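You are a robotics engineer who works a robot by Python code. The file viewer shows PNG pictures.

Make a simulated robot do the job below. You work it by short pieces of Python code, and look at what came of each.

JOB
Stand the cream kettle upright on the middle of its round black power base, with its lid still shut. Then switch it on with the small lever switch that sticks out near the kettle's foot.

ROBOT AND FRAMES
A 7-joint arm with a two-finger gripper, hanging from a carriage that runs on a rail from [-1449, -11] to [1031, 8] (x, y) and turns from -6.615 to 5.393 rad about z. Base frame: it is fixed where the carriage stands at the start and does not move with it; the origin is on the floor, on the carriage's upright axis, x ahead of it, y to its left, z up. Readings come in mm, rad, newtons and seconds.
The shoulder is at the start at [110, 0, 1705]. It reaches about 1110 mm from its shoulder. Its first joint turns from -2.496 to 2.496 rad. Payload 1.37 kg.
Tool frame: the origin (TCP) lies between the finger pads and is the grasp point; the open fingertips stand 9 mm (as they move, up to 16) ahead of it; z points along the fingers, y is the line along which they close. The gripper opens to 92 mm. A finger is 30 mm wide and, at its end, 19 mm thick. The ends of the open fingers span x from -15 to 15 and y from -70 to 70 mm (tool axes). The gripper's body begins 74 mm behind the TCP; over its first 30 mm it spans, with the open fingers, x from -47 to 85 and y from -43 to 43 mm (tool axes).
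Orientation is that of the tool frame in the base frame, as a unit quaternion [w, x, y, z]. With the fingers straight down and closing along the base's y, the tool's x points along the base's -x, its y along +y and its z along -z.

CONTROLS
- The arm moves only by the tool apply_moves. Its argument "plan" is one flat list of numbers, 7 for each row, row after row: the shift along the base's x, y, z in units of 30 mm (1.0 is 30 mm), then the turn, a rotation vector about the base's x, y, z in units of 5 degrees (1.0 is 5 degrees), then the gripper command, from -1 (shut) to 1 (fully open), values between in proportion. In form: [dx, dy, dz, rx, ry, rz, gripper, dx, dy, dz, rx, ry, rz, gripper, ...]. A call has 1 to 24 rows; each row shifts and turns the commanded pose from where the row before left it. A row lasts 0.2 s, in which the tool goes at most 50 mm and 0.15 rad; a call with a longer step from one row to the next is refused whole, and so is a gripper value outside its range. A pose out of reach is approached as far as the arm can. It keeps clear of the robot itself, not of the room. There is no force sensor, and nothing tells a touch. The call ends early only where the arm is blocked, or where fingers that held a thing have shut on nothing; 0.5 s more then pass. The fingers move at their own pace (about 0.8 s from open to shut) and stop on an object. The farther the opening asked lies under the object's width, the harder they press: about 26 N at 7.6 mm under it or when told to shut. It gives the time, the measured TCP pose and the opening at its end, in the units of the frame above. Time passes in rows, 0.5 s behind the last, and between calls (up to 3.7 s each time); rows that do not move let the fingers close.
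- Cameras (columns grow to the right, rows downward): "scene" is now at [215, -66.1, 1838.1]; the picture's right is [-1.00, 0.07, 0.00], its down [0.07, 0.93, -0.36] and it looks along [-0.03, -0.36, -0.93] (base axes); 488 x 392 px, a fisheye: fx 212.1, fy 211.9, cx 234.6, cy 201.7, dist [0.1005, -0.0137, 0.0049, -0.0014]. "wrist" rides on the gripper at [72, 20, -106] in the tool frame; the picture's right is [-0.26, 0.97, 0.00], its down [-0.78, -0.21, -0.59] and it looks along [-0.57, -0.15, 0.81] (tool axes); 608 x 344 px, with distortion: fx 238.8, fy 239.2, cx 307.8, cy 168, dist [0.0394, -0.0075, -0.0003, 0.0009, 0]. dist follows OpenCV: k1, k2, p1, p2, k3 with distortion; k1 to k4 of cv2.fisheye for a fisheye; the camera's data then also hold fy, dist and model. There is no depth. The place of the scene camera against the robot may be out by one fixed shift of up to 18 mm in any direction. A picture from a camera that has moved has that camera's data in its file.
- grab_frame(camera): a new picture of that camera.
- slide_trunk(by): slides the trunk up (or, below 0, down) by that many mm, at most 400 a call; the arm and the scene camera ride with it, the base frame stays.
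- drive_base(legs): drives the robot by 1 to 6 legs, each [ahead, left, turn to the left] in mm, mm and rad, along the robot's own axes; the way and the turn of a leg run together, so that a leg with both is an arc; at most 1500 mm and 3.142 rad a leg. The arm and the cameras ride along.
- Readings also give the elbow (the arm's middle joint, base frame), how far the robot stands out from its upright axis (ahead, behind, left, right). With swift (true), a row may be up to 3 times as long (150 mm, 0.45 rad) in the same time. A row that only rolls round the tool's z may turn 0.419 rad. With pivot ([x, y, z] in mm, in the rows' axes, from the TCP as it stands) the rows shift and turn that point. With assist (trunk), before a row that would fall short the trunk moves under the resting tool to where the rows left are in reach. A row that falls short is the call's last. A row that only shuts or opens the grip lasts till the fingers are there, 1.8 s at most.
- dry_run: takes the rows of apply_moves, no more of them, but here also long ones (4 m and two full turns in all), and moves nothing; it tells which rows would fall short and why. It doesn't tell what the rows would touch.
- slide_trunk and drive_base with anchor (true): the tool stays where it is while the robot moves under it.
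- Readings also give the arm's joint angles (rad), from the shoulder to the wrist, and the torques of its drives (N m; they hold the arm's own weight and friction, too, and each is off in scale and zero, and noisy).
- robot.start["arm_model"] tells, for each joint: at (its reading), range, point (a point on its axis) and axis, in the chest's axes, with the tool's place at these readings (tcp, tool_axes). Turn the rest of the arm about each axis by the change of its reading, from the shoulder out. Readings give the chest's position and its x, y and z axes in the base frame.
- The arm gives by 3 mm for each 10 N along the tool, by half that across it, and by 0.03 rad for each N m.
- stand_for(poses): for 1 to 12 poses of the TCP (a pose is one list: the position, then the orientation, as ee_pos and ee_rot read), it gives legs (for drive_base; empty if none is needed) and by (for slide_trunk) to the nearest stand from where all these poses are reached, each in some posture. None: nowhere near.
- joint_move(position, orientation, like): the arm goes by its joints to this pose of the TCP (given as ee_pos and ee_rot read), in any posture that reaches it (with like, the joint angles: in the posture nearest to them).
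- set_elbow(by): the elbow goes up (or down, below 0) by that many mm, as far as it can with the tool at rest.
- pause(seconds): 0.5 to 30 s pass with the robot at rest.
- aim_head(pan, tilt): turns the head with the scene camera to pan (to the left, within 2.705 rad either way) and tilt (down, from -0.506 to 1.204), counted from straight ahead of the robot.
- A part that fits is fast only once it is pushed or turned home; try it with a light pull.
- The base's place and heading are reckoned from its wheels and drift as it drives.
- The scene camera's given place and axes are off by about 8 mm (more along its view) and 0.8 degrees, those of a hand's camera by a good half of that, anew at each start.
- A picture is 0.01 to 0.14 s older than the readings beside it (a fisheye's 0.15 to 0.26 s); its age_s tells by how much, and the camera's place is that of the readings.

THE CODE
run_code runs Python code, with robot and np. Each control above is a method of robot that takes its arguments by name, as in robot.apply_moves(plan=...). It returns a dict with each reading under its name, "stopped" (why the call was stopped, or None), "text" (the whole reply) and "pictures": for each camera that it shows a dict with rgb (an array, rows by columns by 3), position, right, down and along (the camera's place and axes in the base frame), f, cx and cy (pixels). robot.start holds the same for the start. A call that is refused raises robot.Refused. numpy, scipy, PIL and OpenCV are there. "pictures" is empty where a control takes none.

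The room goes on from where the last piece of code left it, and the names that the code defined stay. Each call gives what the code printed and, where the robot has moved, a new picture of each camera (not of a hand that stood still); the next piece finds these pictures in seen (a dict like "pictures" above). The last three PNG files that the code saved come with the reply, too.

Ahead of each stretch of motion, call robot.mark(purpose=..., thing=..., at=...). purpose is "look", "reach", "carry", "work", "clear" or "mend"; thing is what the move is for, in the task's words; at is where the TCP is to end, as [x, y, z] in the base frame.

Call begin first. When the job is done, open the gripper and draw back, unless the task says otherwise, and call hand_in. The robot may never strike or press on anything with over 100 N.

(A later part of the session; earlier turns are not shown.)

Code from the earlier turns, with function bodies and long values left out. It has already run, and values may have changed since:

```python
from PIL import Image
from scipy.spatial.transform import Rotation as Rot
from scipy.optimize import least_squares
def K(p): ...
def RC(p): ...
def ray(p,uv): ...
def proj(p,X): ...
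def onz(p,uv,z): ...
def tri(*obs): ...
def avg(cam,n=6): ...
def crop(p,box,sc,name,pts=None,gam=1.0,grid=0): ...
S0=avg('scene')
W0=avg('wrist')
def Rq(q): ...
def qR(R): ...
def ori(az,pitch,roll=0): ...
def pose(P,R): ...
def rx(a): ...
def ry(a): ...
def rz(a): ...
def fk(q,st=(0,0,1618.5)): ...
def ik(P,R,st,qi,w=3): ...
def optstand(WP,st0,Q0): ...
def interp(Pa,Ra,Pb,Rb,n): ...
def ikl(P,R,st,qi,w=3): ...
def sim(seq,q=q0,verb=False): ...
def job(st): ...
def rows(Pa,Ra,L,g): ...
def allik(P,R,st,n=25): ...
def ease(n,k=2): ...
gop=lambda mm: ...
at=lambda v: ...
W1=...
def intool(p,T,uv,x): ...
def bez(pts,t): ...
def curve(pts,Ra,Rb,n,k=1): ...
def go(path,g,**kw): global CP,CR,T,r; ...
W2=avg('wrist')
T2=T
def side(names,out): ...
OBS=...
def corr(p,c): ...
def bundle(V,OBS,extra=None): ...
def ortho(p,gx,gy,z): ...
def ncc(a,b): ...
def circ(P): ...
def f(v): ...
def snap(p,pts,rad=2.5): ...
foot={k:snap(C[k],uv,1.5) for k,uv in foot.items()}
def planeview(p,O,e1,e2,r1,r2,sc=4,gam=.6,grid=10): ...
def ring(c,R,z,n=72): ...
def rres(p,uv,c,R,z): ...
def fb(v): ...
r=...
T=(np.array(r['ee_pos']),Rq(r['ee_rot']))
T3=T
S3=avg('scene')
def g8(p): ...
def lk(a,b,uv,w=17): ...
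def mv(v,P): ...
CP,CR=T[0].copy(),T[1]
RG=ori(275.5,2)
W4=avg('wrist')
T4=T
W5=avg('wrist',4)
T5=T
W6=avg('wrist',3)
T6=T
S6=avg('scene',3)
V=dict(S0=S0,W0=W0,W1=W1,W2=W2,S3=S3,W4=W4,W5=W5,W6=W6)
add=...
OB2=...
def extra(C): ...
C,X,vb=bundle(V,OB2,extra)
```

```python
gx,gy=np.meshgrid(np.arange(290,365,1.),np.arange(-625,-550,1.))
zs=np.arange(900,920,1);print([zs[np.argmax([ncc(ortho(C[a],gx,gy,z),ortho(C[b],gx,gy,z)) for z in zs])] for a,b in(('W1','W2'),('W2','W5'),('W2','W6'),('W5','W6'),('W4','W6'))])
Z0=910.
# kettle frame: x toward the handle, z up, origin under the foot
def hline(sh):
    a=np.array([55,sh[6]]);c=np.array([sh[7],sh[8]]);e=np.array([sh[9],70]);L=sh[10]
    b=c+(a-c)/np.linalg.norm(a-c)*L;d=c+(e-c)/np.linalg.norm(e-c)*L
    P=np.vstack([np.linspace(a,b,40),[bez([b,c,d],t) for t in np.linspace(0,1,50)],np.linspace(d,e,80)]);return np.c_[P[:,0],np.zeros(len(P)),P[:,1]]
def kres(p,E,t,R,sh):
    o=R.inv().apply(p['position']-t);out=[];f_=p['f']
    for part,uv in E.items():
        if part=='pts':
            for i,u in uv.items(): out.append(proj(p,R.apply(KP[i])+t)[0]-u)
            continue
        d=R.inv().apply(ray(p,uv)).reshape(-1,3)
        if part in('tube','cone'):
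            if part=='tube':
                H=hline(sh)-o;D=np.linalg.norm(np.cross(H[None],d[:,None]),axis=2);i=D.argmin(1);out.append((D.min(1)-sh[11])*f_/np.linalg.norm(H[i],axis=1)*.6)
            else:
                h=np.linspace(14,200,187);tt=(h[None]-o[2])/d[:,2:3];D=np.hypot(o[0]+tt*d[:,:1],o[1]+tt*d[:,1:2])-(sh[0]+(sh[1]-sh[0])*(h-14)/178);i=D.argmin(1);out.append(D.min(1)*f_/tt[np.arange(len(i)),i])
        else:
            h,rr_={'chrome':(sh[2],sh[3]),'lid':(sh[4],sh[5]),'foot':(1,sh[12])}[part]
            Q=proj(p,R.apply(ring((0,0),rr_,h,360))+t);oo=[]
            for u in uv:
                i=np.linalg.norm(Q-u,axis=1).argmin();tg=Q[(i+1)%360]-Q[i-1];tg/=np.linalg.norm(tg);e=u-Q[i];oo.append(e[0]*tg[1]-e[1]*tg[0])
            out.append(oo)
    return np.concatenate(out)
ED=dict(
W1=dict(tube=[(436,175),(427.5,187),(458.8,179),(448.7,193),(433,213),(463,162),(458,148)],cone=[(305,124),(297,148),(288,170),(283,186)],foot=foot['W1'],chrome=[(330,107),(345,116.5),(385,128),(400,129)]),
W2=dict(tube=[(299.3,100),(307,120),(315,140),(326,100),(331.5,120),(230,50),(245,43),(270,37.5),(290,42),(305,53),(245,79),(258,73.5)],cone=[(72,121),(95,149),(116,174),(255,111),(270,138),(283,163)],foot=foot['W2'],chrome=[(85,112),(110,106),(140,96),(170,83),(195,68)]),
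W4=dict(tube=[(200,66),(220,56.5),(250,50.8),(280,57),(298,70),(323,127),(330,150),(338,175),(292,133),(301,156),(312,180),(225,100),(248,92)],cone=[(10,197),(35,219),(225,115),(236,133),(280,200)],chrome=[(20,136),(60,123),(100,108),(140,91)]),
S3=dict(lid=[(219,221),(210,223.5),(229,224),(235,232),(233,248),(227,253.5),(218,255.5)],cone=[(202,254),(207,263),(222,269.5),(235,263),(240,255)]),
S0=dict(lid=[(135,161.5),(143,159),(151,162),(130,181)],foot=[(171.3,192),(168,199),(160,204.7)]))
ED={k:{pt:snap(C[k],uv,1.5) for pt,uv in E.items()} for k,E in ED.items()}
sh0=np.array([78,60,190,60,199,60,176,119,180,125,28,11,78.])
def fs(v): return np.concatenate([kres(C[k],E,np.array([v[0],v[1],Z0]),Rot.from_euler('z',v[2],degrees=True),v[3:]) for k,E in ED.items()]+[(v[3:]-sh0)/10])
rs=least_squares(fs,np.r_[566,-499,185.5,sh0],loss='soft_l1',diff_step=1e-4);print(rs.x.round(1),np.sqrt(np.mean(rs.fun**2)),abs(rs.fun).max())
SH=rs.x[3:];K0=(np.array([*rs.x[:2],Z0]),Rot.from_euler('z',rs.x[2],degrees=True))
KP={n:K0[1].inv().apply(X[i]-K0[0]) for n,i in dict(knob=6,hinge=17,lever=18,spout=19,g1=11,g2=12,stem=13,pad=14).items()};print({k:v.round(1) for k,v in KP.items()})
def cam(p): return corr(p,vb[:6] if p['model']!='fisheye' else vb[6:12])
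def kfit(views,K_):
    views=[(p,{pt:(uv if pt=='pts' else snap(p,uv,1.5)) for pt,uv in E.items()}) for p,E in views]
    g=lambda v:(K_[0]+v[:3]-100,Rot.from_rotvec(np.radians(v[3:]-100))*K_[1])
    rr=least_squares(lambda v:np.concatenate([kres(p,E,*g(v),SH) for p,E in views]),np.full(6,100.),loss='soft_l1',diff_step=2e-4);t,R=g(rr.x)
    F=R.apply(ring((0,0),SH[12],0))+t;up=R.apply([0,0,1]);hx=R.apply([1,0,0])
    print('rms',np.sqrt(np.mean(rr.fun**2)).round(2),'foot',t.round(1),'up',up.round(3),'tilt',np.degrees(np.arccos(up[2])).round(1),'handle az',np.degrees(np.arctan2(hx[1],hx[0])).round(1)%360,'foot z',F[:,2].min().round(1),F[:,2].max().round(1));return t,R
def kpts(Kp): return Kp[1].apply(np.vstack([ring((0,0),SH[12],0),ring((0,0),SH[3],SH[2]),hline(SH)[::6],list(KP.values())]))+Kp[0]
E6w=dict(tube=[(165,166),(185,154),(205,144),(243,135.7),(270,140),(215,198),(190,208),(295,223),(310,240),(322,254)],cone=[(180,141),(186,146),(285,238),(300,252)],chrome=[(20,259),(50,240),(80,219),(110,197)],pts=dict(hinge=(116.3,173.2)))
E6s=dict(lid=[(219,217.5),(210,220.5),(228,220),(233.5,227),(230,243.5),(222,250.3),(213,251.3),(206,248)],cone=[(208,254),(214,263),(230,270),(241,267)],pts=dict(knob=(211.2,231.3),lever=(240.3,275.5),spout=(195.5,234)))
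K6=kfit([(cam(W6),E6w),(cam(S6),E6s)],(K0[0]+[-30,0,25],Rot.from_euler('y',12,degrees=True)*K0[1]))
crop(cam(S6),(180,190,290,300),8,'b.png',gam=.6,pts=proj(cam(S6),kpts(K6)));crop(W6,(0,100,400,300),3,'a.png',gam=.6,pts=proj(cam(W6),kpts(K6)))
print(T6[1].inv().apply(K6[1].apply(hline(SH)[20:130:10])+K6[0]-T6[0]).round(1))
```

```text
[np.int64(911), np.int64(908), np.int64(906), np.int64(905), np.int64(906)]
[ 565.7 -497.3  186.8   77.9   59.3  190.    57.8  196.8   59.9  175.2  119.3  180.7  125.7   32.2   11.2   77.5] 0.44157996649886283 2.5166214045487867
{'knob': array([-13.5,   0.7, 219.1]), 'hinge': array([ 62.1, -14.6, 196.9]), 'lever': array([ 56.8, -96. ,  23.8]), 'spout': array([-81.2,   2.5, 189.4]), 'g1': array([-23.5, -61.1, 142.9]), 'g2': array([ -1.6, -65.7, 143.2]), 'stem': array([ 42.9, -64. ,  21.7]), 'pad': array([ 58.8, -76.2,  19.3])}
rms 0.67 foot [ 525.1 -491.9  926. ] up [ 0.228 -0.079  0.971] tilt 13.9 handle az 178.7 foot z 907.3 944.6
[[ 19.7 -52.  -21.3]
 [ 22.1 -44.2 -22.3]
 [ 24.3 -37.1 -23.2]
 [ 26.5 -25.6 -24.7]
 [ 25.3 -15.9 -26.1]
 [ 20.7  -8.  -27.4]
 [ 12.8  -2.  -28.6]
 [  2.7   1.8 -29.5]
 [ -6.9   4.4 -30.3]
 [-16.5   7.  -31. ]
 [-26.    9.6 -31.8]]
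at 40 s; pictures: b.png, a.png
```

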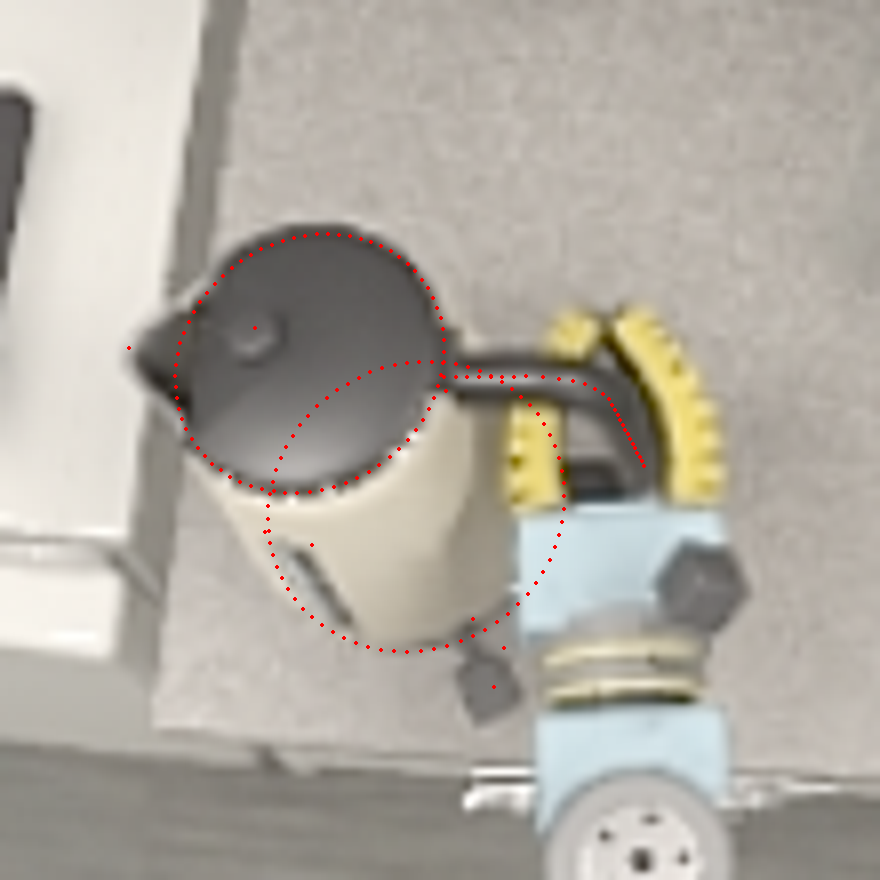

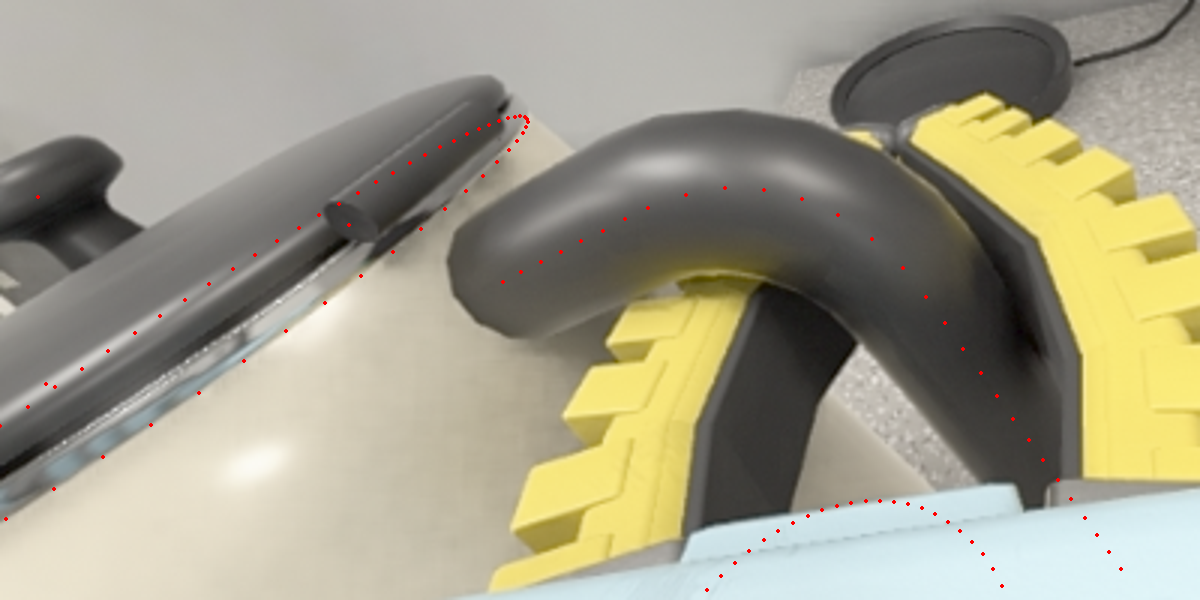

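```python
Ra=ori(275,2,12);Rb=ori(265,2,16)
pth=curve([CP,CP+[0,-2,12],CP+[-1,-15,20]],CR,Ra,5,1)[:-1]
pth+=curve([pth[-1][0],(443,-580,1120),(432,-650,1118)],pth[-1][1],Rb,9,2)
go(pth,-1)
W7=avg('wrist',3);T7=T;S7=avg('scene',3)
def carry(K_,Ta,Tb): D=Tb[1]*Ta[1].inv();return D.apply(K_[0]-Ta[0])+Tb[0],D*K_[1]
K7=carry(K6,T6,T7)
crop(cam(S7),(180,150,300,280),8,'b.png',gam=.6,grid=10);crop(W7,(0,60,440,300),3,'a.png',gam=.6,pts=proj(cam(W7),kpts(K7)),grid=10)
```

```text
t: 43.9
ee_pos: [429.4, -652.7, 1117.7]
ee_rot: [-0.441, -0.408, 0.593, -0.537]
opening: 0.3
joint angles: [0.579, -0.091, -0.33, 0.487, 0.836, -0.199, 1.953]
joint torques: [0.39, 25.49, -8.74, 21.72, 4.23, 0.68, 0.85]
elbow: [577.4, -213.2, 1121.2]
joints allow a turn about the tool's z of: [1.571, -6.283]
trunk travel left (down, up): [-477.0, 104.0]
robot x, y, heading: [474.4, 6.5, -1.435]
stands out: [661.0, 140.0, 194.0, 163.0]
chest position: [474.0, 5.6, 1559.9]
chest axes: [[0.1281, -0.9918, -0.0007], [0.9918, 0.1281, 0.0001], [0.0, -0.0007, 1.0]]
head pan, tilt: [-0.07, 1.101]
err [-2.6 -2.7 -0.3] [ 0.01 -0.08  0.13]
at 44 s; pictures: scene, wrist, b.png, a.png
```

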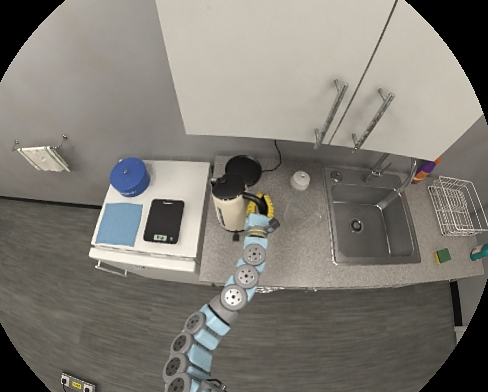

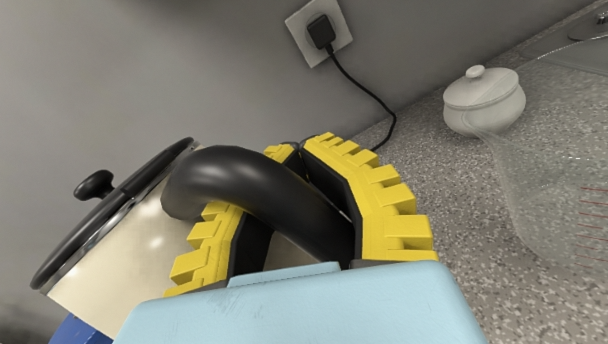

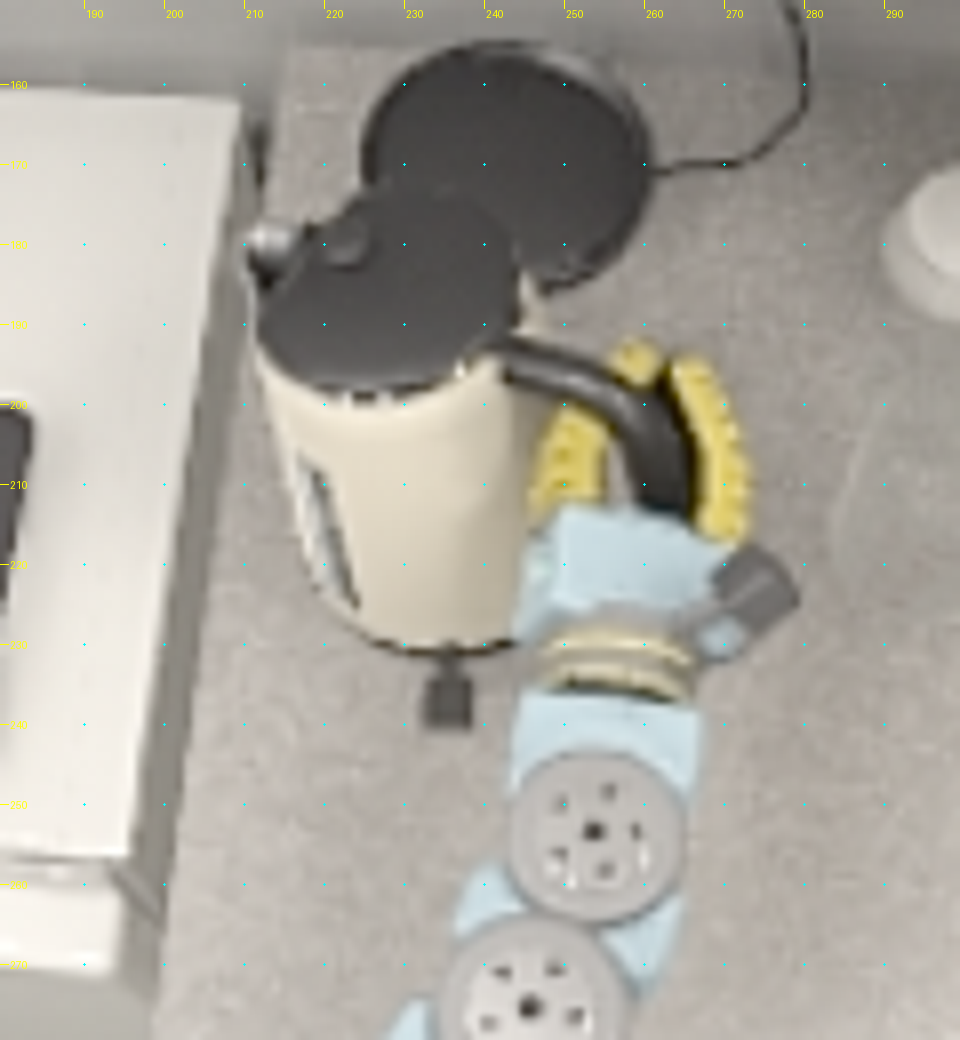

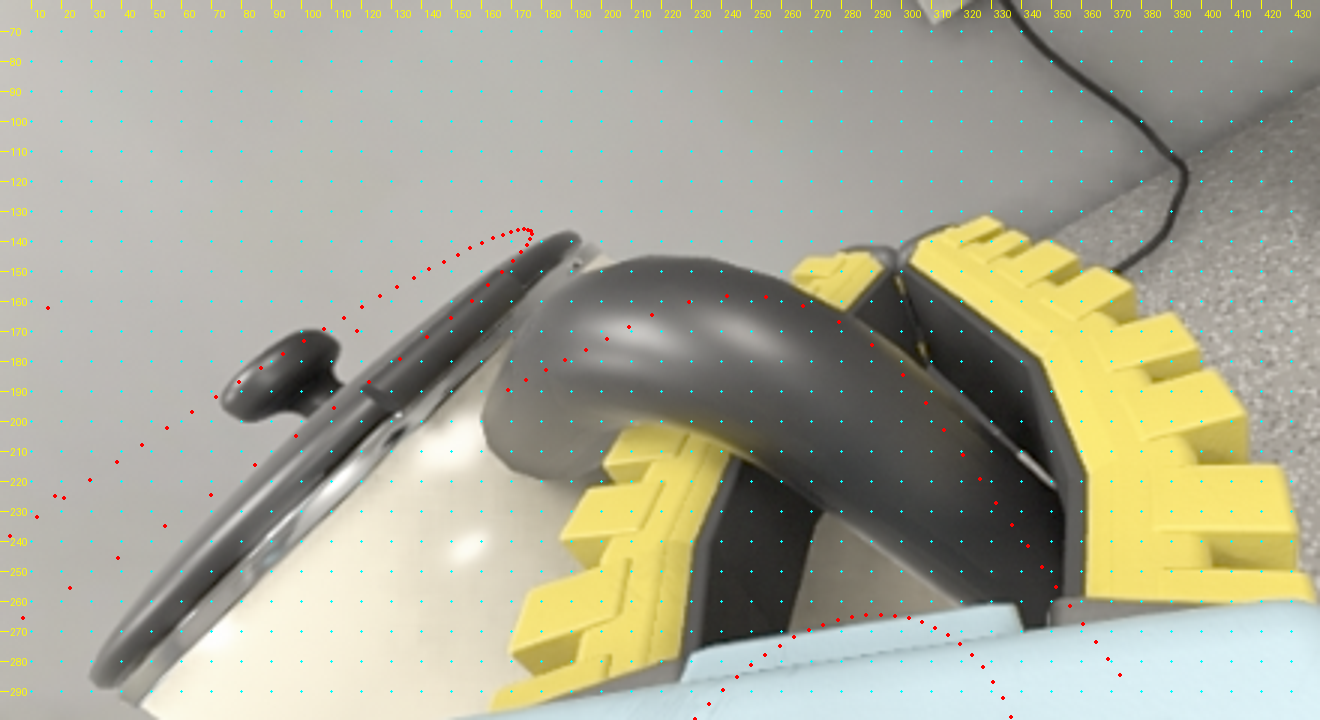

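```python
E7w=dict(tube=[(185,157),(205,147),(228,145),(255,150),(290,169),(312,184),(255,217),(285,238),(305,251)],cone=[(49,297)],chrome=[(60,285),(90,257),(120,227)],lid=[(29.5,285),(192.5,139)],pts=dict(knob=(92.5,184.5)))
E7s=dict(lid=[(212,191),(218,196.5),(228,198),(235,195.8),(222,176.5)],cone=[(213,202),(216,215),(219,223)],foot=[(226,230.5),(231,231.7),(240,231.7)],pts=dict(knob=(222.7,180),lever=(235.5,237.2)))
K7=kfit([(cam(W7),E7w),(cam(S7),E7s)],(K7[0]+[-20,0,-10],Rot.from_euler('zyx',[-20,10,15],degrees=True)*K7[1]))
crop(cam(S7),(180,150,300,280),8,'b.png',gam=.6,pts=proj(cam(S7),kpts(K7)));crop(W7,(0,60,440,344),3,'a.png',gam=.6,pts=proj(cam(W7),kpts(K7)))
print(T7[1].inv().apply(K7[1].apply(hline(SH)[20:130:10])+K7[0]-T7[0]).round(1))
print('com',K7[1].apply([5,0,85])+K7[0], T7[1].inv().apply(K7[1].apply([5,0,85])+K7[0]-T7[0]))
print((T7[1].inv()*K7[1]).as_matrix().round(2))
```

```text
rms 1.2 foot [ 514.  -642.8  957.5] up [ 0.179 -0.145  0.973] tilt 13.3 handle az 153.9 foot z 939.6 975.3
[[ 11.5 -57.6 -20.3]
 [ 15.9 -51.2 -23.2]
 [ 19.8 -45.5 -25.8]
 [ 24.9 -35.7 -30.1]
 [ 26.3 -26.6 -33.8]
 [ 24.  -18.3 -36.8]
 [ 17.9 -10.7 -39.2]
 [  9.2  -4.5 -40.9]
 [  0.7   0.5 -42. ]
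 [ -7.9   5.5 -43.2]
 [-16.4  10.5 -44.4]]
com [ 524.82630092 -653.00438409 1041.30602277] [-99.96278477 -70.16988034  -5.09321803]
[[ 0.46  0.09  0.89]
 [ 0.81  0.36 -0.45]
 [-0.36  0.93  0.1 ]]
at 44 s; pictures: b.png, a.png
```

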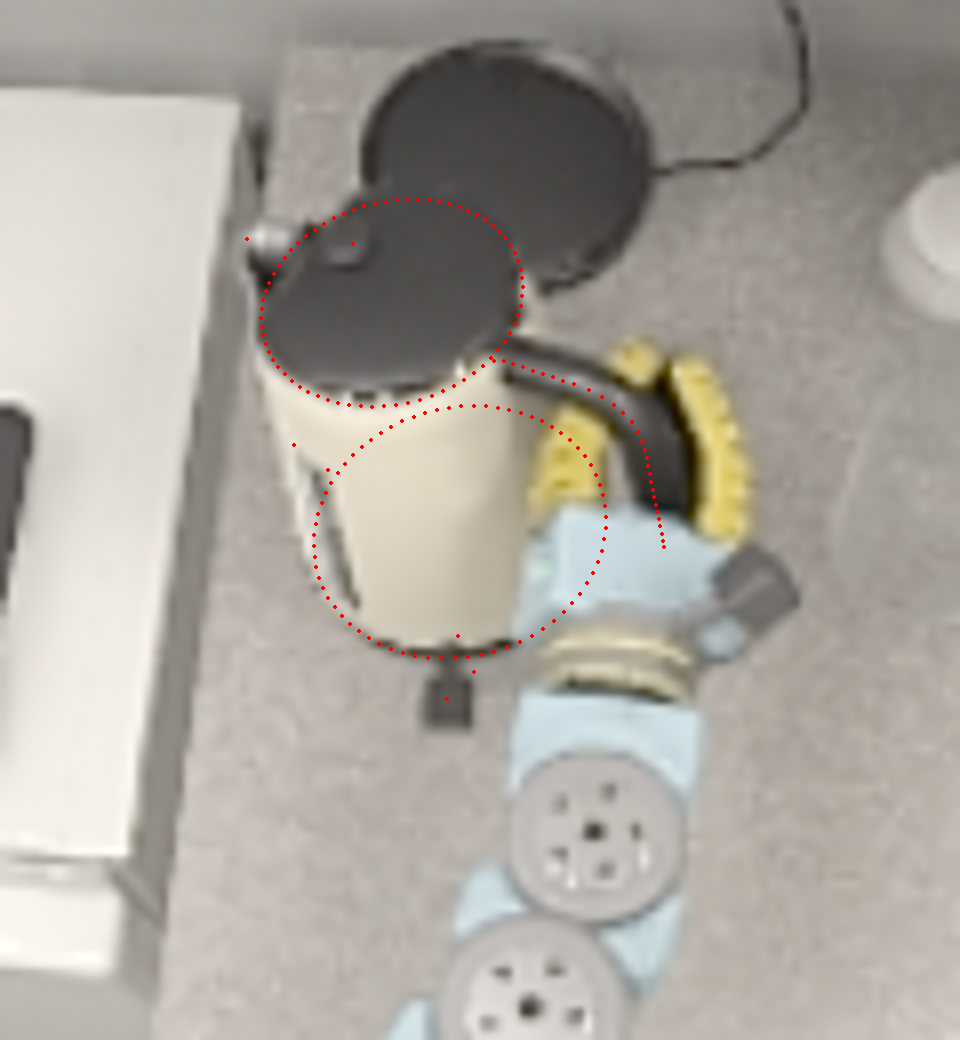

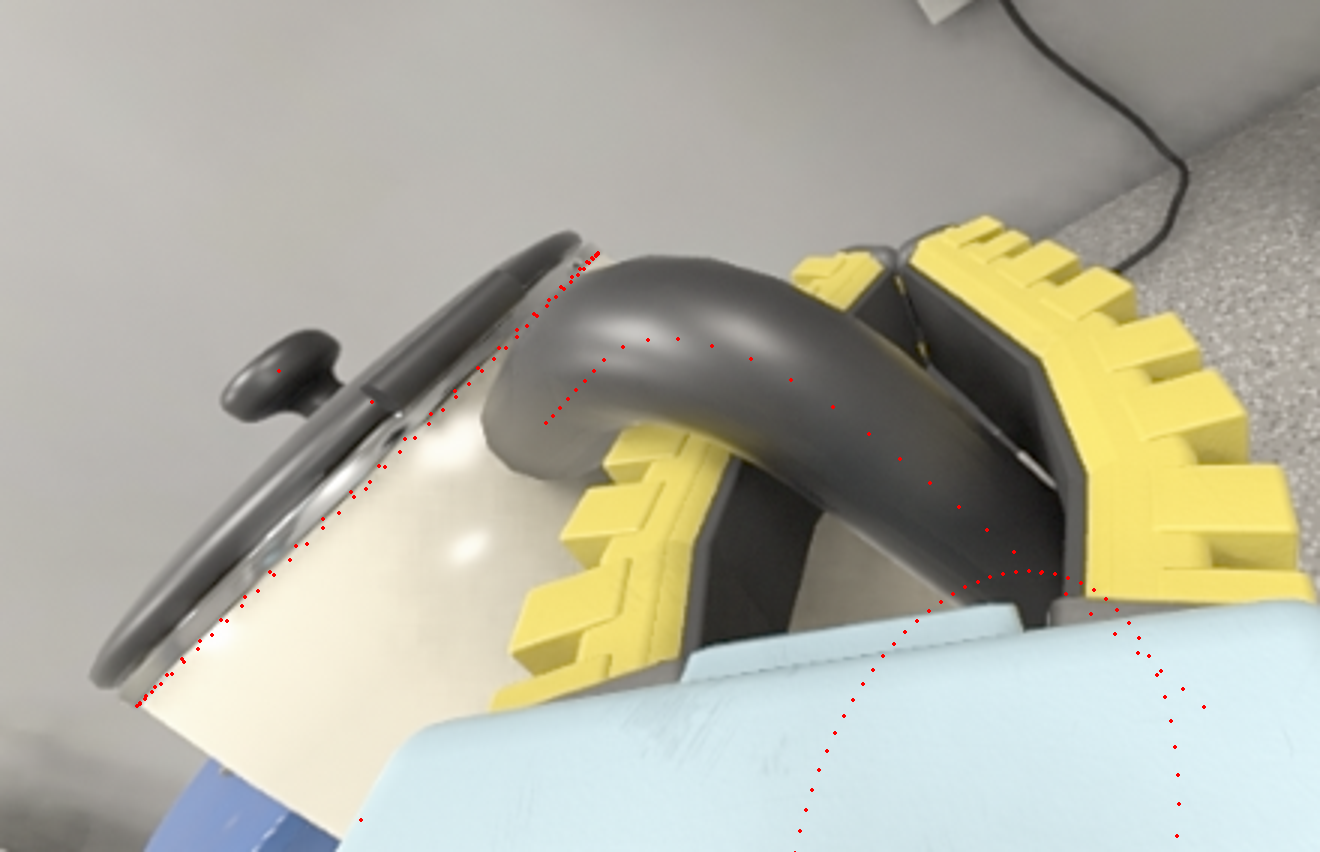

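```python
bb=dict(W2=[(279,93),(285,96),(293,97.2),(327,90),(336,86),(344,80)],W1=[(405,154),(415,160),(427,164.5),(436,166.6)],S0=[(163,135),(171,138.3),(180,136),(187,129.5)],S3=[(230,182.5),(236,186),(243,187),(251,185),(257,180)],W4=[(325,110.5),(338,105),(347,98)],W5=[(320,123),(335,117),(347,109)])
bt=dict(W2=[(275,81),(279,75),(318,57),(330,55.2),(340,55.8),(346,60)],S0=[(158.3,125),(161,118),(167,113.7)],S3=[(224.6,170),(227,162),(234,156.5),(241,155),(261,171)],W6=[(276.5,133),(281,123),(295,113),(312,107),(330,104),(345,106),(354,114)],W5=[(300,87),(320,81),(340,80),(351,85)])
bb={k:snap(C[k],v,1.2) for k,v in bb.items()};bt={k:snap(C[k],v,1.2) for k,v in bt.items()}
def fb(v): return np.concatenate([rres(C[k],uv,v,v[2],v[4]) for k,uv in bb.items()]+[rres(C[k],uv,v,v[2]-.5,v[3]) for k,uv in bt.items()])
rb=least_squares(fb,[504,-897,91,928,909],diff_step=1e-4,loss='soft_l1',f_scale=.5);print(rb.x.round(1),rb.fun.round(1));BC=rb.x
print('inner',np.hypot(*(onz(C['W6'],[(281,135),(287,123),(300,115),(315,110),(330,108.3),(343,111),(349,116)],BC[3])[:,:2]-BC[:2]).T).round(1))
crop(W6,(268,95,368,150),12,'a.png',gam=.45,pts=proj(C['W6'],np.vstack([ring(BC,BC[2],BC[3]),ring(BC,84,BC[3]-5,24)])))
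def level(Kp):
    up=Kp[1].apply([0,0,1]);ax=np.cross(up,[0,0,1]);return Rot.from_rotvec(ax/np.linalg.norm(ax)*np.arccos(up[2]))
def hand_for(Kp,Tp,D,foot): return np.array(foot)+D.apply(Tp[0]-Kp[0]),D*Tp[1]
D=Rot.from_euler('z',-12,degrees=True)*level(K7)
for ft in[(520,-800,965),(BC[0],BC[1],955),(BC[0],BC[1],922)]:
    H=hand_for(K7,T7,D,ft);print(H[0].round(1),H[1].as_matrix().T.round(2).tolist())
L=[hand_for(K7,T7,D,ft) for ft in[(520,-800,965),(BC[0],BC[1],955),(BC[0],BC[1],922)]]
print(robot.dry_run(plan=rows(CP,CR,L,-1))['text'])
print('jug spout',tri((C['W4'],(420,18)),(C['W6'],(437,88)),(C['W1'],(550,171)),(cam(W7),(462,120))))
```

```text
[ 504.3 -899.7   90.1  928.8  908.3] [-0.3  0.1 -0.  -0.   0.   0.  -0.1 -0.2 -0.3 -0.2  0.2 -0.3 -0.2 -0.1  0.2  0.1  0.2 -0.1  0.   0.   0.3  0.1  0.1  0.1  0.  -0.1 -0.1 -0.1  0.1  0.1  0.1
  0.3  0.3  0.1  0.3 -0.  -0.2 -0.2 -0.  -0.   0.1 -0.   0.1  0.   0.1 -0.1 -0.1 -0.2  0.1 -0.2]
inner [79.3 73.8 68.7 67.4 69.1 71.9 76. ]
[ 413.  -764.6 1107.2] [[-0.41, 0.22, 0.89], [-0.86, 0.22, -0.45], [-0.29, -0.95, 0.1]]
[ 397.3 -864.3 1097.2] [[-0.41, 0.22, 0.89], [-0.86, 0.22, -0.45], [-0.29, -0.95, 0.1]]
[ 397.3 -864.3 1064.2] [[-0.41, 0.22, 0.89], [-0.86, 0.22, -0.45], [-0.29, -0.95, 0.1]]
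would fall short: row 3 (row 3: joint 7 at its end (1 is at the shoulder); short by 30.0 mm and 0.0 rad; another posture of the arm reaches the last pose; with assist the robot looks for a place from which the rows are in reach)
jug spout (array([ 324.9, -701.6, 1050.7]), [1.8, 3.8, 0.3, 2.8])
at 44 s; pictures: scene, wrist, a.png
```

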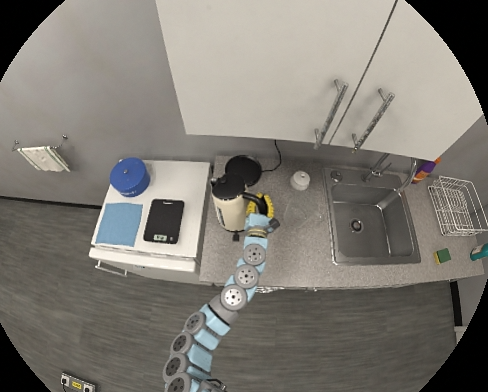

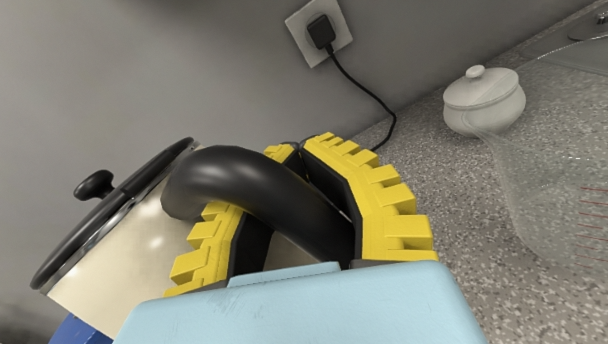

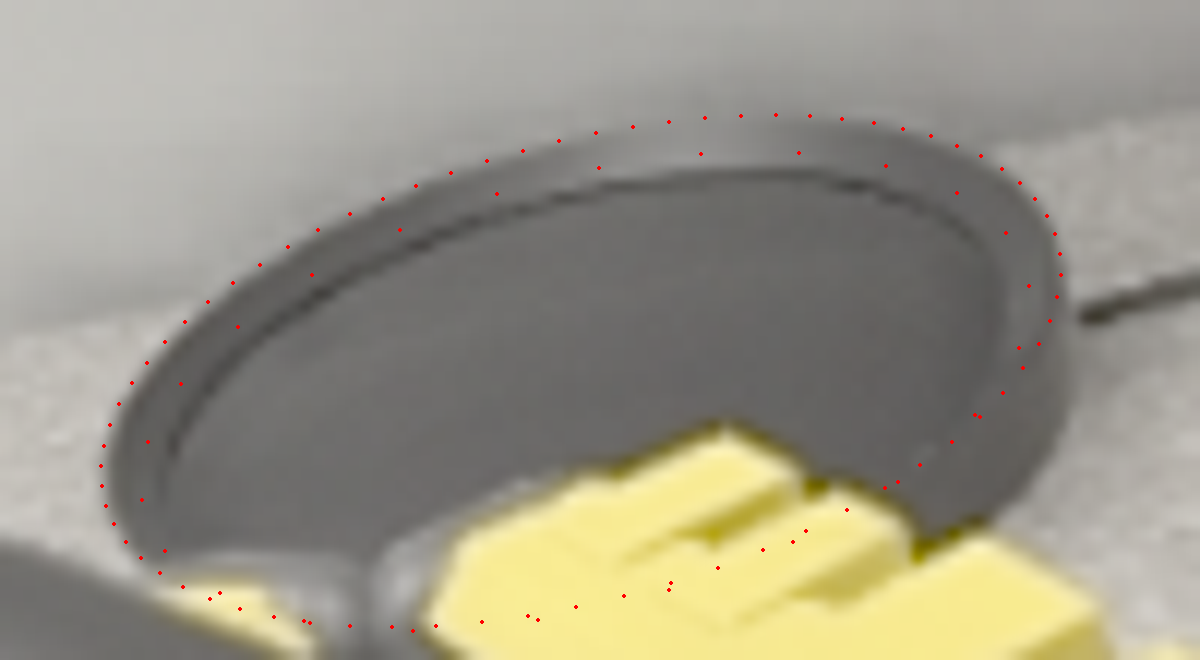

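```python
qn=np.array(r['joint angles'])
for yaw in(-12,-20,-28,-36):
    D=Rot.from_euler('z',yaw,degrees=True)*level(K7)
    L=[hand_for(K7,T7,D,ft) for ft in[(520,-800,968),(BC[0],BC[1],955),(BC[0],BC[1],915)]]
    pa=interp(CP,CR,*L[0],8)+interp(*L[0],*L[1],5)+interp(*L[1],*L[2],4)
    az=253+12+yaw;Rr=ori(az,2,5);Pr=L[2][0]+[0,0,-15]
    pa+=interp(*L[2],Pr,Rr,3)+[(Pr-Rr.apply([0,0,50*i]),Rr) for i in(1,2)]
    print(yaw,L[2][0].round(),robot.dry_run(plan=rows(CP,CR,pa,-1))['text'])
    _=sim([(P,R,(474,-1.442,1560)) for P,R in pa[3::4]],qn,True)
```

```text
-12 [ 397. -864. 1057.] would fall short: row 14, 15, 16, 17 (row 14: joint 7 at its end (1 is at the shoulder); short by 6.0 mm and 0.0 rad; another posture of the arm reaches the last pose; with assist the robot looks for a place from which the rows are in reach)
[ 423. -707. 1114.] [ 474.     -1.44 1560.  ] [ 0.4  -0.02 -0.18  0.42  1.15 -0.04  2.01] 0.2 [[504.0, -99.0, 1289.0], [536.0, -244.0, 1096.0], [497.0, -366.0, 1101.0]]
[ 413. -765. 1110.] [ 474.     -1.44 1560.  ] [0.1  0.05 0.   0.34 1.19 0.12 2.43] 0.2 [[489.0, -141.0, 1289.0], [491.0, -298.0, 1091.0], [494.0, -427.0, 1086.0]]
[ 400. -844. 1100.] [ 474.     -1.44 1560.  ] [-0.09  0.14  0.13  0.22  1.08  0.16  2.8 ] 0.3 [[498.0, -194.0, 1303.0], [474.0, -382.0, 1119.0], [480.0, -507.0, 1089.0]]
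[ 397. -864. 1067.] [ 474.     -1.44 1560.  ] [-0.01  0.18  0.07  0.16  0.79  0.18  3.  ] 8.3 [[498.0, -216.0, 1313.0], [485.0, -408.0, 1125.0], [486.0, -528.0, 1077.0]]
[ 397. -864. 1042.] [ 474.     -1.44 1560.  ] [0.03 0.18 0.06 0.16 0.83 0.15 2.57] 0.0 [[495.0, -218.0, 1313.0], [481.0, -410.0, 1126.0], [480.0, -529.0, 1078.0]]
-20 [ 403. -850. 1057.] every row is in reach
[ 425. -700. 1114.] [ 474.     -1.44 1560.  ] [ 0.61 -0.06 -0.38  0.41  1.35 -0.1   1.39] 0.3 [[526.0, -91.0, 1295.0], [596.0, -258.0, 1128.0], [532.0, -368.0, 1112.0]]
[ 419. -750. 1110.] [ 474.     -1.44 1560.  ] [ 1.17 -0.1  -0.56  0.25  1.79 -0.19  0.47] 0.2 [[554.0, -113.0, 1304.0], [614.0, -334.0, 1176.0], [565.0, -437.0, 1116.0]]
[ 406. -830. 1100.] [ 474.     -1.44 1560.  ] [ 1.99 -0.15 -0.5   0.03  1.59 -0.24  0.05] 0.2 [[562.0, -166.0, 1313.0], [548.0, -402.0, 1178.0], [535.0, -512.0, 1110.0]]
[ 403. -850. 1067.] [ 474.     -1.44 1560.  ] [ 2.46 -0.24 -0.34  0.02  1.08 -0.27  0.15] 1.0 [[569.0, -218.0, 1333.0], [547.0, -435.0, 1169.0], [533.0, -534.0, 1088.0]]
[ 403. -850. 1042.] [ 474.     -1.44 1560.  ] [ 2.4  -0.26 -0.37  0.05  1.06 -0.23 -0.19] 0.2 [[580.0, -220.0, 1339.0], [555.0, -441.0, 1183.0], [535.0, -537.0, 1099.0]]
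-28 [ 411. -836. 1057.] every row is in reach
[ 429. -693. 1114.] [ 474.     -1.44 1560.  ] [ 0.3  -0.03 -0.21  0.42  0.97  0.04  2.12] 0.1 [[505.0, -95.0, 1289.0], [562.0, -235.0, 1098.0], [535.0, -361.0, 1101.0]]
[ 427. -736. 1110.] [ 474.     -1.44 1560.  ] [ 0.15  0.06 -0.16  0.32  0.98  0.22  2.31] 0.0 [[499.0, -144.0, 1291.0], [569.0, -300.0, 1101.0], [577.0, -428.0, 1089.0]]
[ 414. -816. 1100.] [ 474.     -1.44 1560.  ] [ 0.11  0.15 -0.09  0.22  1.02  0.26  2.49] 0.1 [[496.0, -199.0, 1305.0], [544.0, -383.0, 1120.0], [561.0, -507.0, 1090.0]]
[ 411. -836. 1067.] [ 474.     -1.44 1560.  ] [ 0.03  0.2  -0.04  0.13  0.96  0.3   2.73] 0.1 [[502.0, -226.0, 1318.0], [538.0, -415.0, 1129.0], [557.0, -530.0, 1073.0]]
[ 411. -836. 1042.] [ 474.     -1.44 1560.  ] [ 0.15  0.19 -0.1   0.15  1.03  0.27  2.19] 0.1 [[492.0, -222.0, 1316.0], [539.0, -412.0, 1131.0], [557.0, -529.0, 1081.0]]
-36 [ 421. -824. 1057.] every row is in reach
[ 434. -687. 1114.] [ 474.     -1.44 1560.  ] [ 0.26 -0.03 -0.23  0.42  0.9   0.08  2.13] 0.1 [[506.0, -95.0, 1290.0], [578.0, -233.0, 1101.0], [556.0, -360.0, 1101.0]]
[ 437. -724. 1110.] [ 474.     -1.44 1560.  ] [ 0.15  0.07 -0.22  0.3   0.91  0.3   2.3 ] 0.0 [[502.0, -153.0, 1293.0], [597.0, -309.0, 1110.0], [615.0, -435.0, 1093.0]]
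[ 424. -804. 1100.] [ 474.     -1.44 1560.  ] [ 0.14  0.17 -0.15  0.18  0.98  0.34  2.46] 0.0 [[497.0, -210.0, 1310.0], [571.0, -395.0, 1132.0], [598.0, -515.0, 1095.0]]
[ 421. -824. 1067.] [ 474.     -1.44 1560.  ] [ 0.08  0.23 -0.1   0.08  0.98  0.38  2.69] 0.1 [[502.0, -240.0, 1327.0], [565.0, -431.0, 1145.0], [594.0, -539.0, 1080.0]]
[ 421. -824. 1042.] [ 474.     -1.44 1560.  ] [ 0.18  0.22 -0.15  0.1   1.03  0.35  2.19] 0.1 [[492.0, -236.0, 1324.0], [563.0, -428.0, 1147.0], [593.0, -539.0, 1088.0]]
at 44 s; pictures: scene, wrist
```

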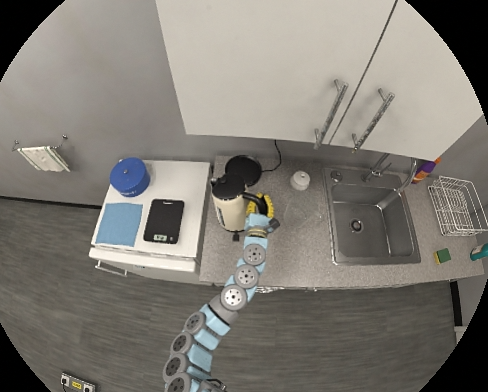

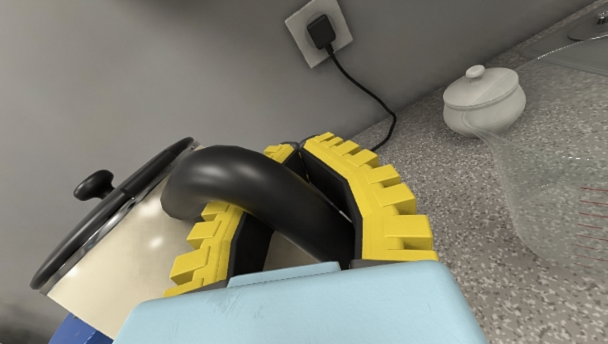

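```python
D=Rot.from_euler('z',-24,degrees=True)*level(K7)
H=hand_for(K7,T7,D,(510,-850,972));print(H[0])
robot.mark(purpose='carry',thing='cream kettle',at=[407,-843,1062])
go(curve([CP,(425,-720,1122),H[0]],CR,H[1],14,3),-1)
W8=avg('wrist',3);T8=T;S8=avg('scene',3)
K8=carry(K7,T7,T8)
crop(cam(S8),(200,120,300,230),9,'b.png',gam=.5,grid=10);crop(W8,(0,60,440,344),3,'a.png',gam=.6,pts=proj(cam(W8),kpts(K8)),grid=10)
```

```text
[ 412.70706199 -793.13389951 1114.23481928]
t: 47.8
ee_pos: [411.7, -794.5, 1115.1]
ee_rot: [-0.532, -0.198, 0.645, -0.512]
opening: 1.1
joint angles: [0.082, 0.113, -0.054, 0.281, 1.168, 0.211, 2.344]
joint torques: [0.11, 40.71, 1.36, 32.47, -2.25, 3.4, 1.11]
elbow: [528.0, -349.8, 1107.9]
joints allow a turn about the tool's z of: [0.698, -5.934]
trunk travel left (down, up): [-477.0, 104.0]
robot x, y, heading: [474.4, 6.5, -1.435]
stands out: [805.0, 141.0, 100.0, 188.0]
chest position: [474.0, 5.8, 1559.9]
chest axes: [[0.1281, -0.9918, -0.001], [0.9918, 0.1281, 0.0001], [0.0, -0.001, 1.0]]
head pan, tilt: [-0.07, 1.101]
err [-1.  -1.4  0.9] [0.41 0.08 0.14]
at 48 s; pictures: scene, wrist, b.png, a.png
```

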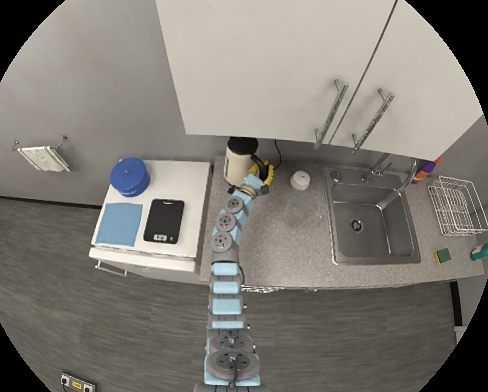

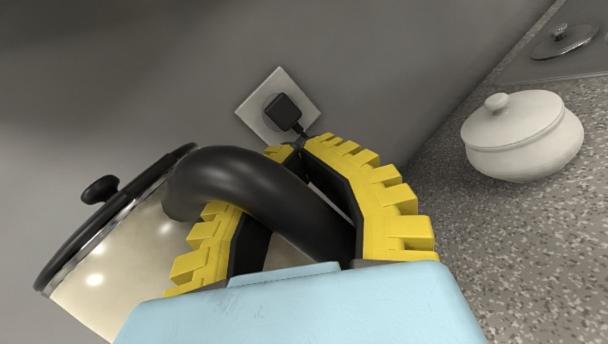

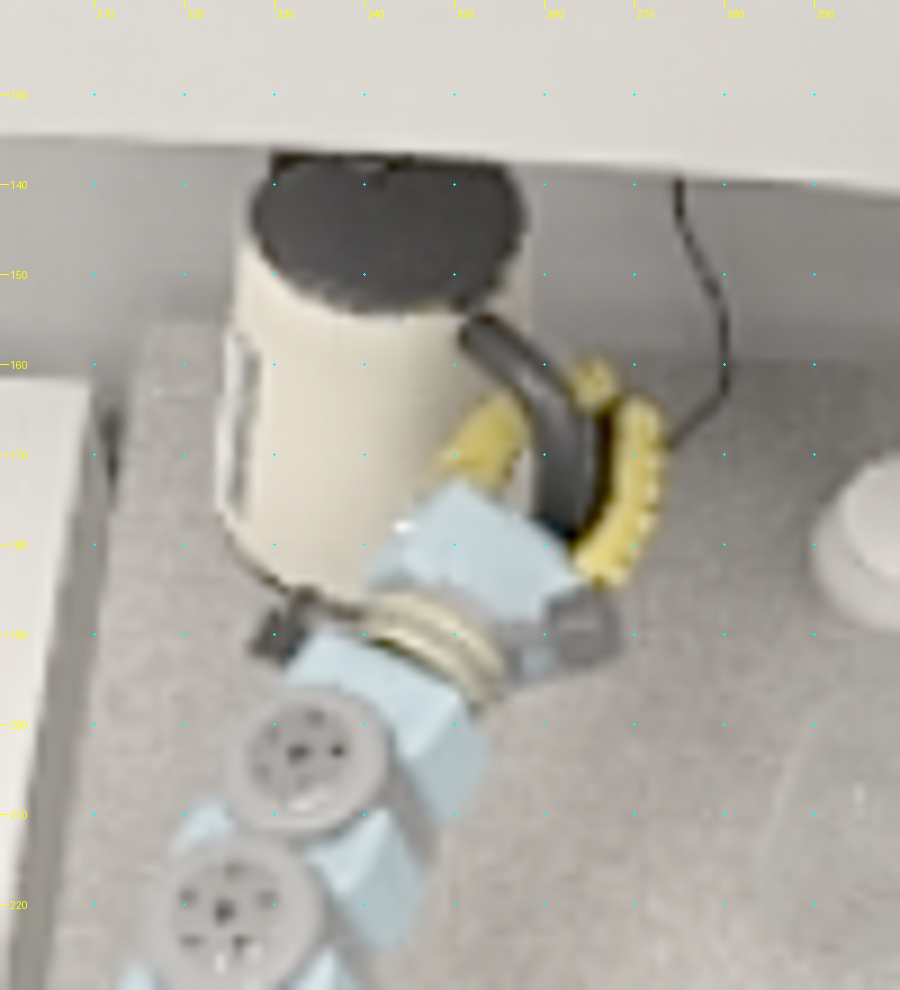

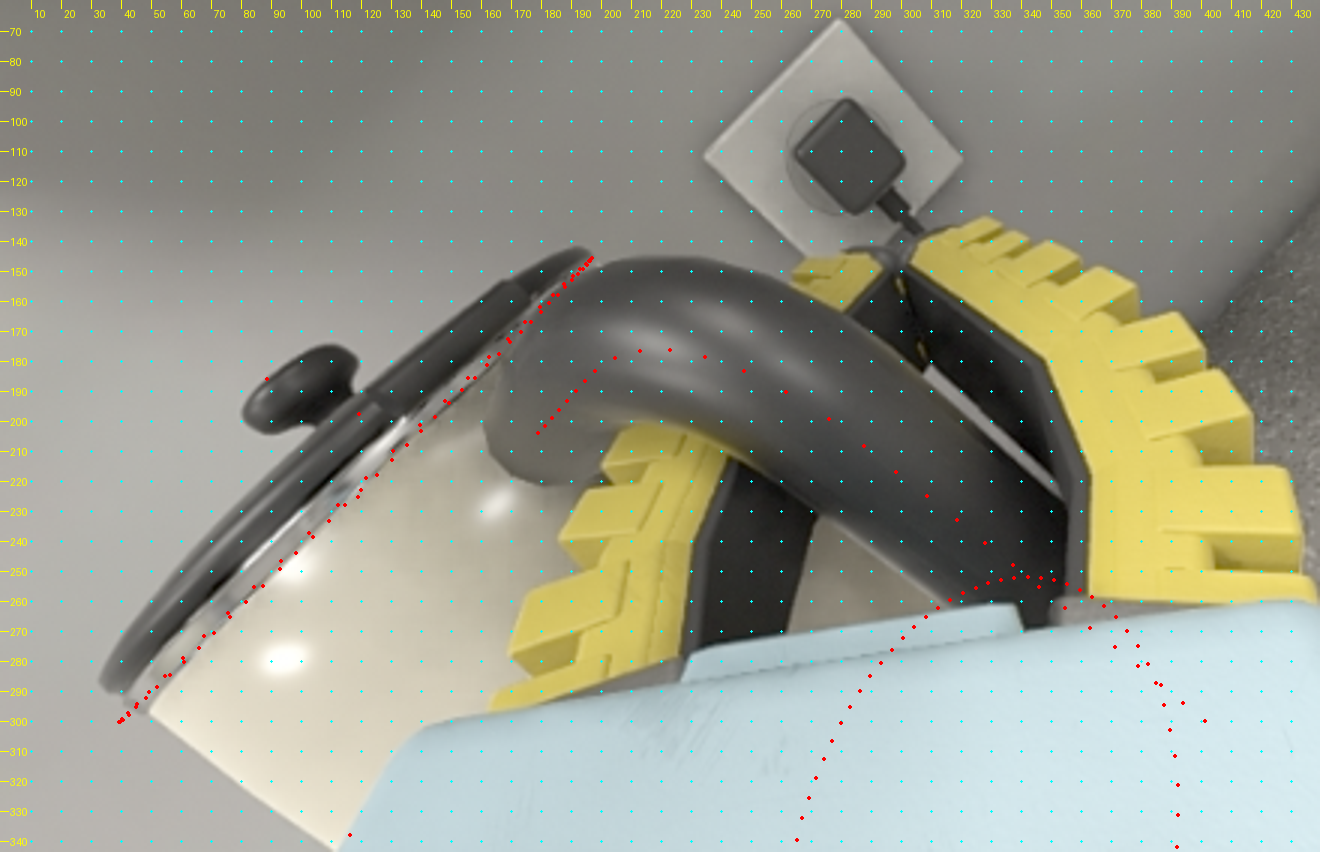

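```python
g=robot.grab_frame(camera='wrist');print(g['text']);print(g['pictures']['wrist']['position'],W8['position'],seen['wrist']['position'])
for Wk,Tk in((W2,T2),(W4,T4),(W5,T5),(W6,T6),(W7,T7),(W8,T8)): print(Tk[1].inv().apply(Wk['position']-Tk[0]).round(1),Tk[1].inv().apply(Wk['along']).round(4))
E8w=dict(tube=[(185,157),(208,146),(228,145),(255,151),(290,170),(312,186),(335,207),(255,217),(285,239),(305,252)],cone=[(55,301),(75,317),(100,335)],chrome=[(60,283.5),(90,251),(120,220)],lid=[(32.5,287),(196.5,144)],pts=dict(knob=(99.6,189.3),hinge=(127.5,196)))
E8s=dict(lid=[(227.5,143),(230,149),(236,153),(244,154.3),(256,149),(257.7,143)],cone=[(225.5,150),(258.5,153)],foot=[(226,181),(229,184.3),(237,188)],pts=dict(lever=(230.8,190.7)))
K8=kfit([(cam(W8),E8w),(cam(S8),E8s)],K8)
_=kfit([(cam(W8),E8w)],K8);_=kfit([(cam(S8),E8s)],K8)
crop(cam(S8),(200,120,300,230),9,'b.png',gam=.5,pts=proj(cam(S8),kpts(K8)));crop(W8,(0,60,440,344),3,'a.png',gam=.6,pts=proj(cam(W8),kpts(K8)))
print('sugar knob',proj(cam(W8),X[7]),proj(cam(W7),X[7]))
su=[(125.4,171.7),(159.8,237.7),(167.5,202.8),(300,180),(356,226),(280,162),(209,163)]
print(lk(S3,S8,su,11)-proj(cam(S8),onz(C['S3'],su,900)))
crop(W8,(470,80,530,130),10,'c.png',grid=10,pts=proj(cam(W8),X[7]))
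```

```text
taken
[ 423.  -673.2 1161.8] [ 423.  -673.2 1161.8] [ 423.  -673.2 1161.8]
[  72.7   18.1 -108. ] [-0.5706 -0.1558  0.8062]
[  74.1   17.3 -107.8] [-0.5685 -0.1549  0.808 ]
[  72.7   17.1 -108.5] [-0.5668 -0.1532  0.8094]
[  73.3   18.1 -106.6] [-0.5697 -0.1545  0.8072]
[  72.5   18.  -109. ] [-0.5687 -0.1545  0.8078]
[  72.6   18.2 -106.9] [-0.5682 -0.1513  0.8088]
rms 1.32 foot [ 511.  -847.5  969.9] up [-0.013 -0.043  0.999] tilt 2.6 handle az 130.4 foot z 966.4 973.4
rms 1.5 foot [ 511.  -847.5  969.9] up [-0.013 -0.044  0.999] tilt 2.6 handle az 130.4 foot z 966.4 973.4
rms 0.35 foot [ 500.4 -833.7  967.8] up [ 0.052 -0.104  0.993] tilt 6.7 handle az 125.8 foot z 958.7 976.8
sugar knob [[497.3793831  102.49650419]] [[474.02056164  71.38683817]]
[[  0.74887725   0.24597568]
 [  0.00735885   0.00835001]
 [  0.43384026   0.14755345]
 [  0.86104103   0.52206408]
 [  0.02566431   0.20627079]
 [-25.71101426  -0.26506314]
 [ 83.57303337 122.38634938]]
at 48 s; pictures: b.png, a.png, c.png
```

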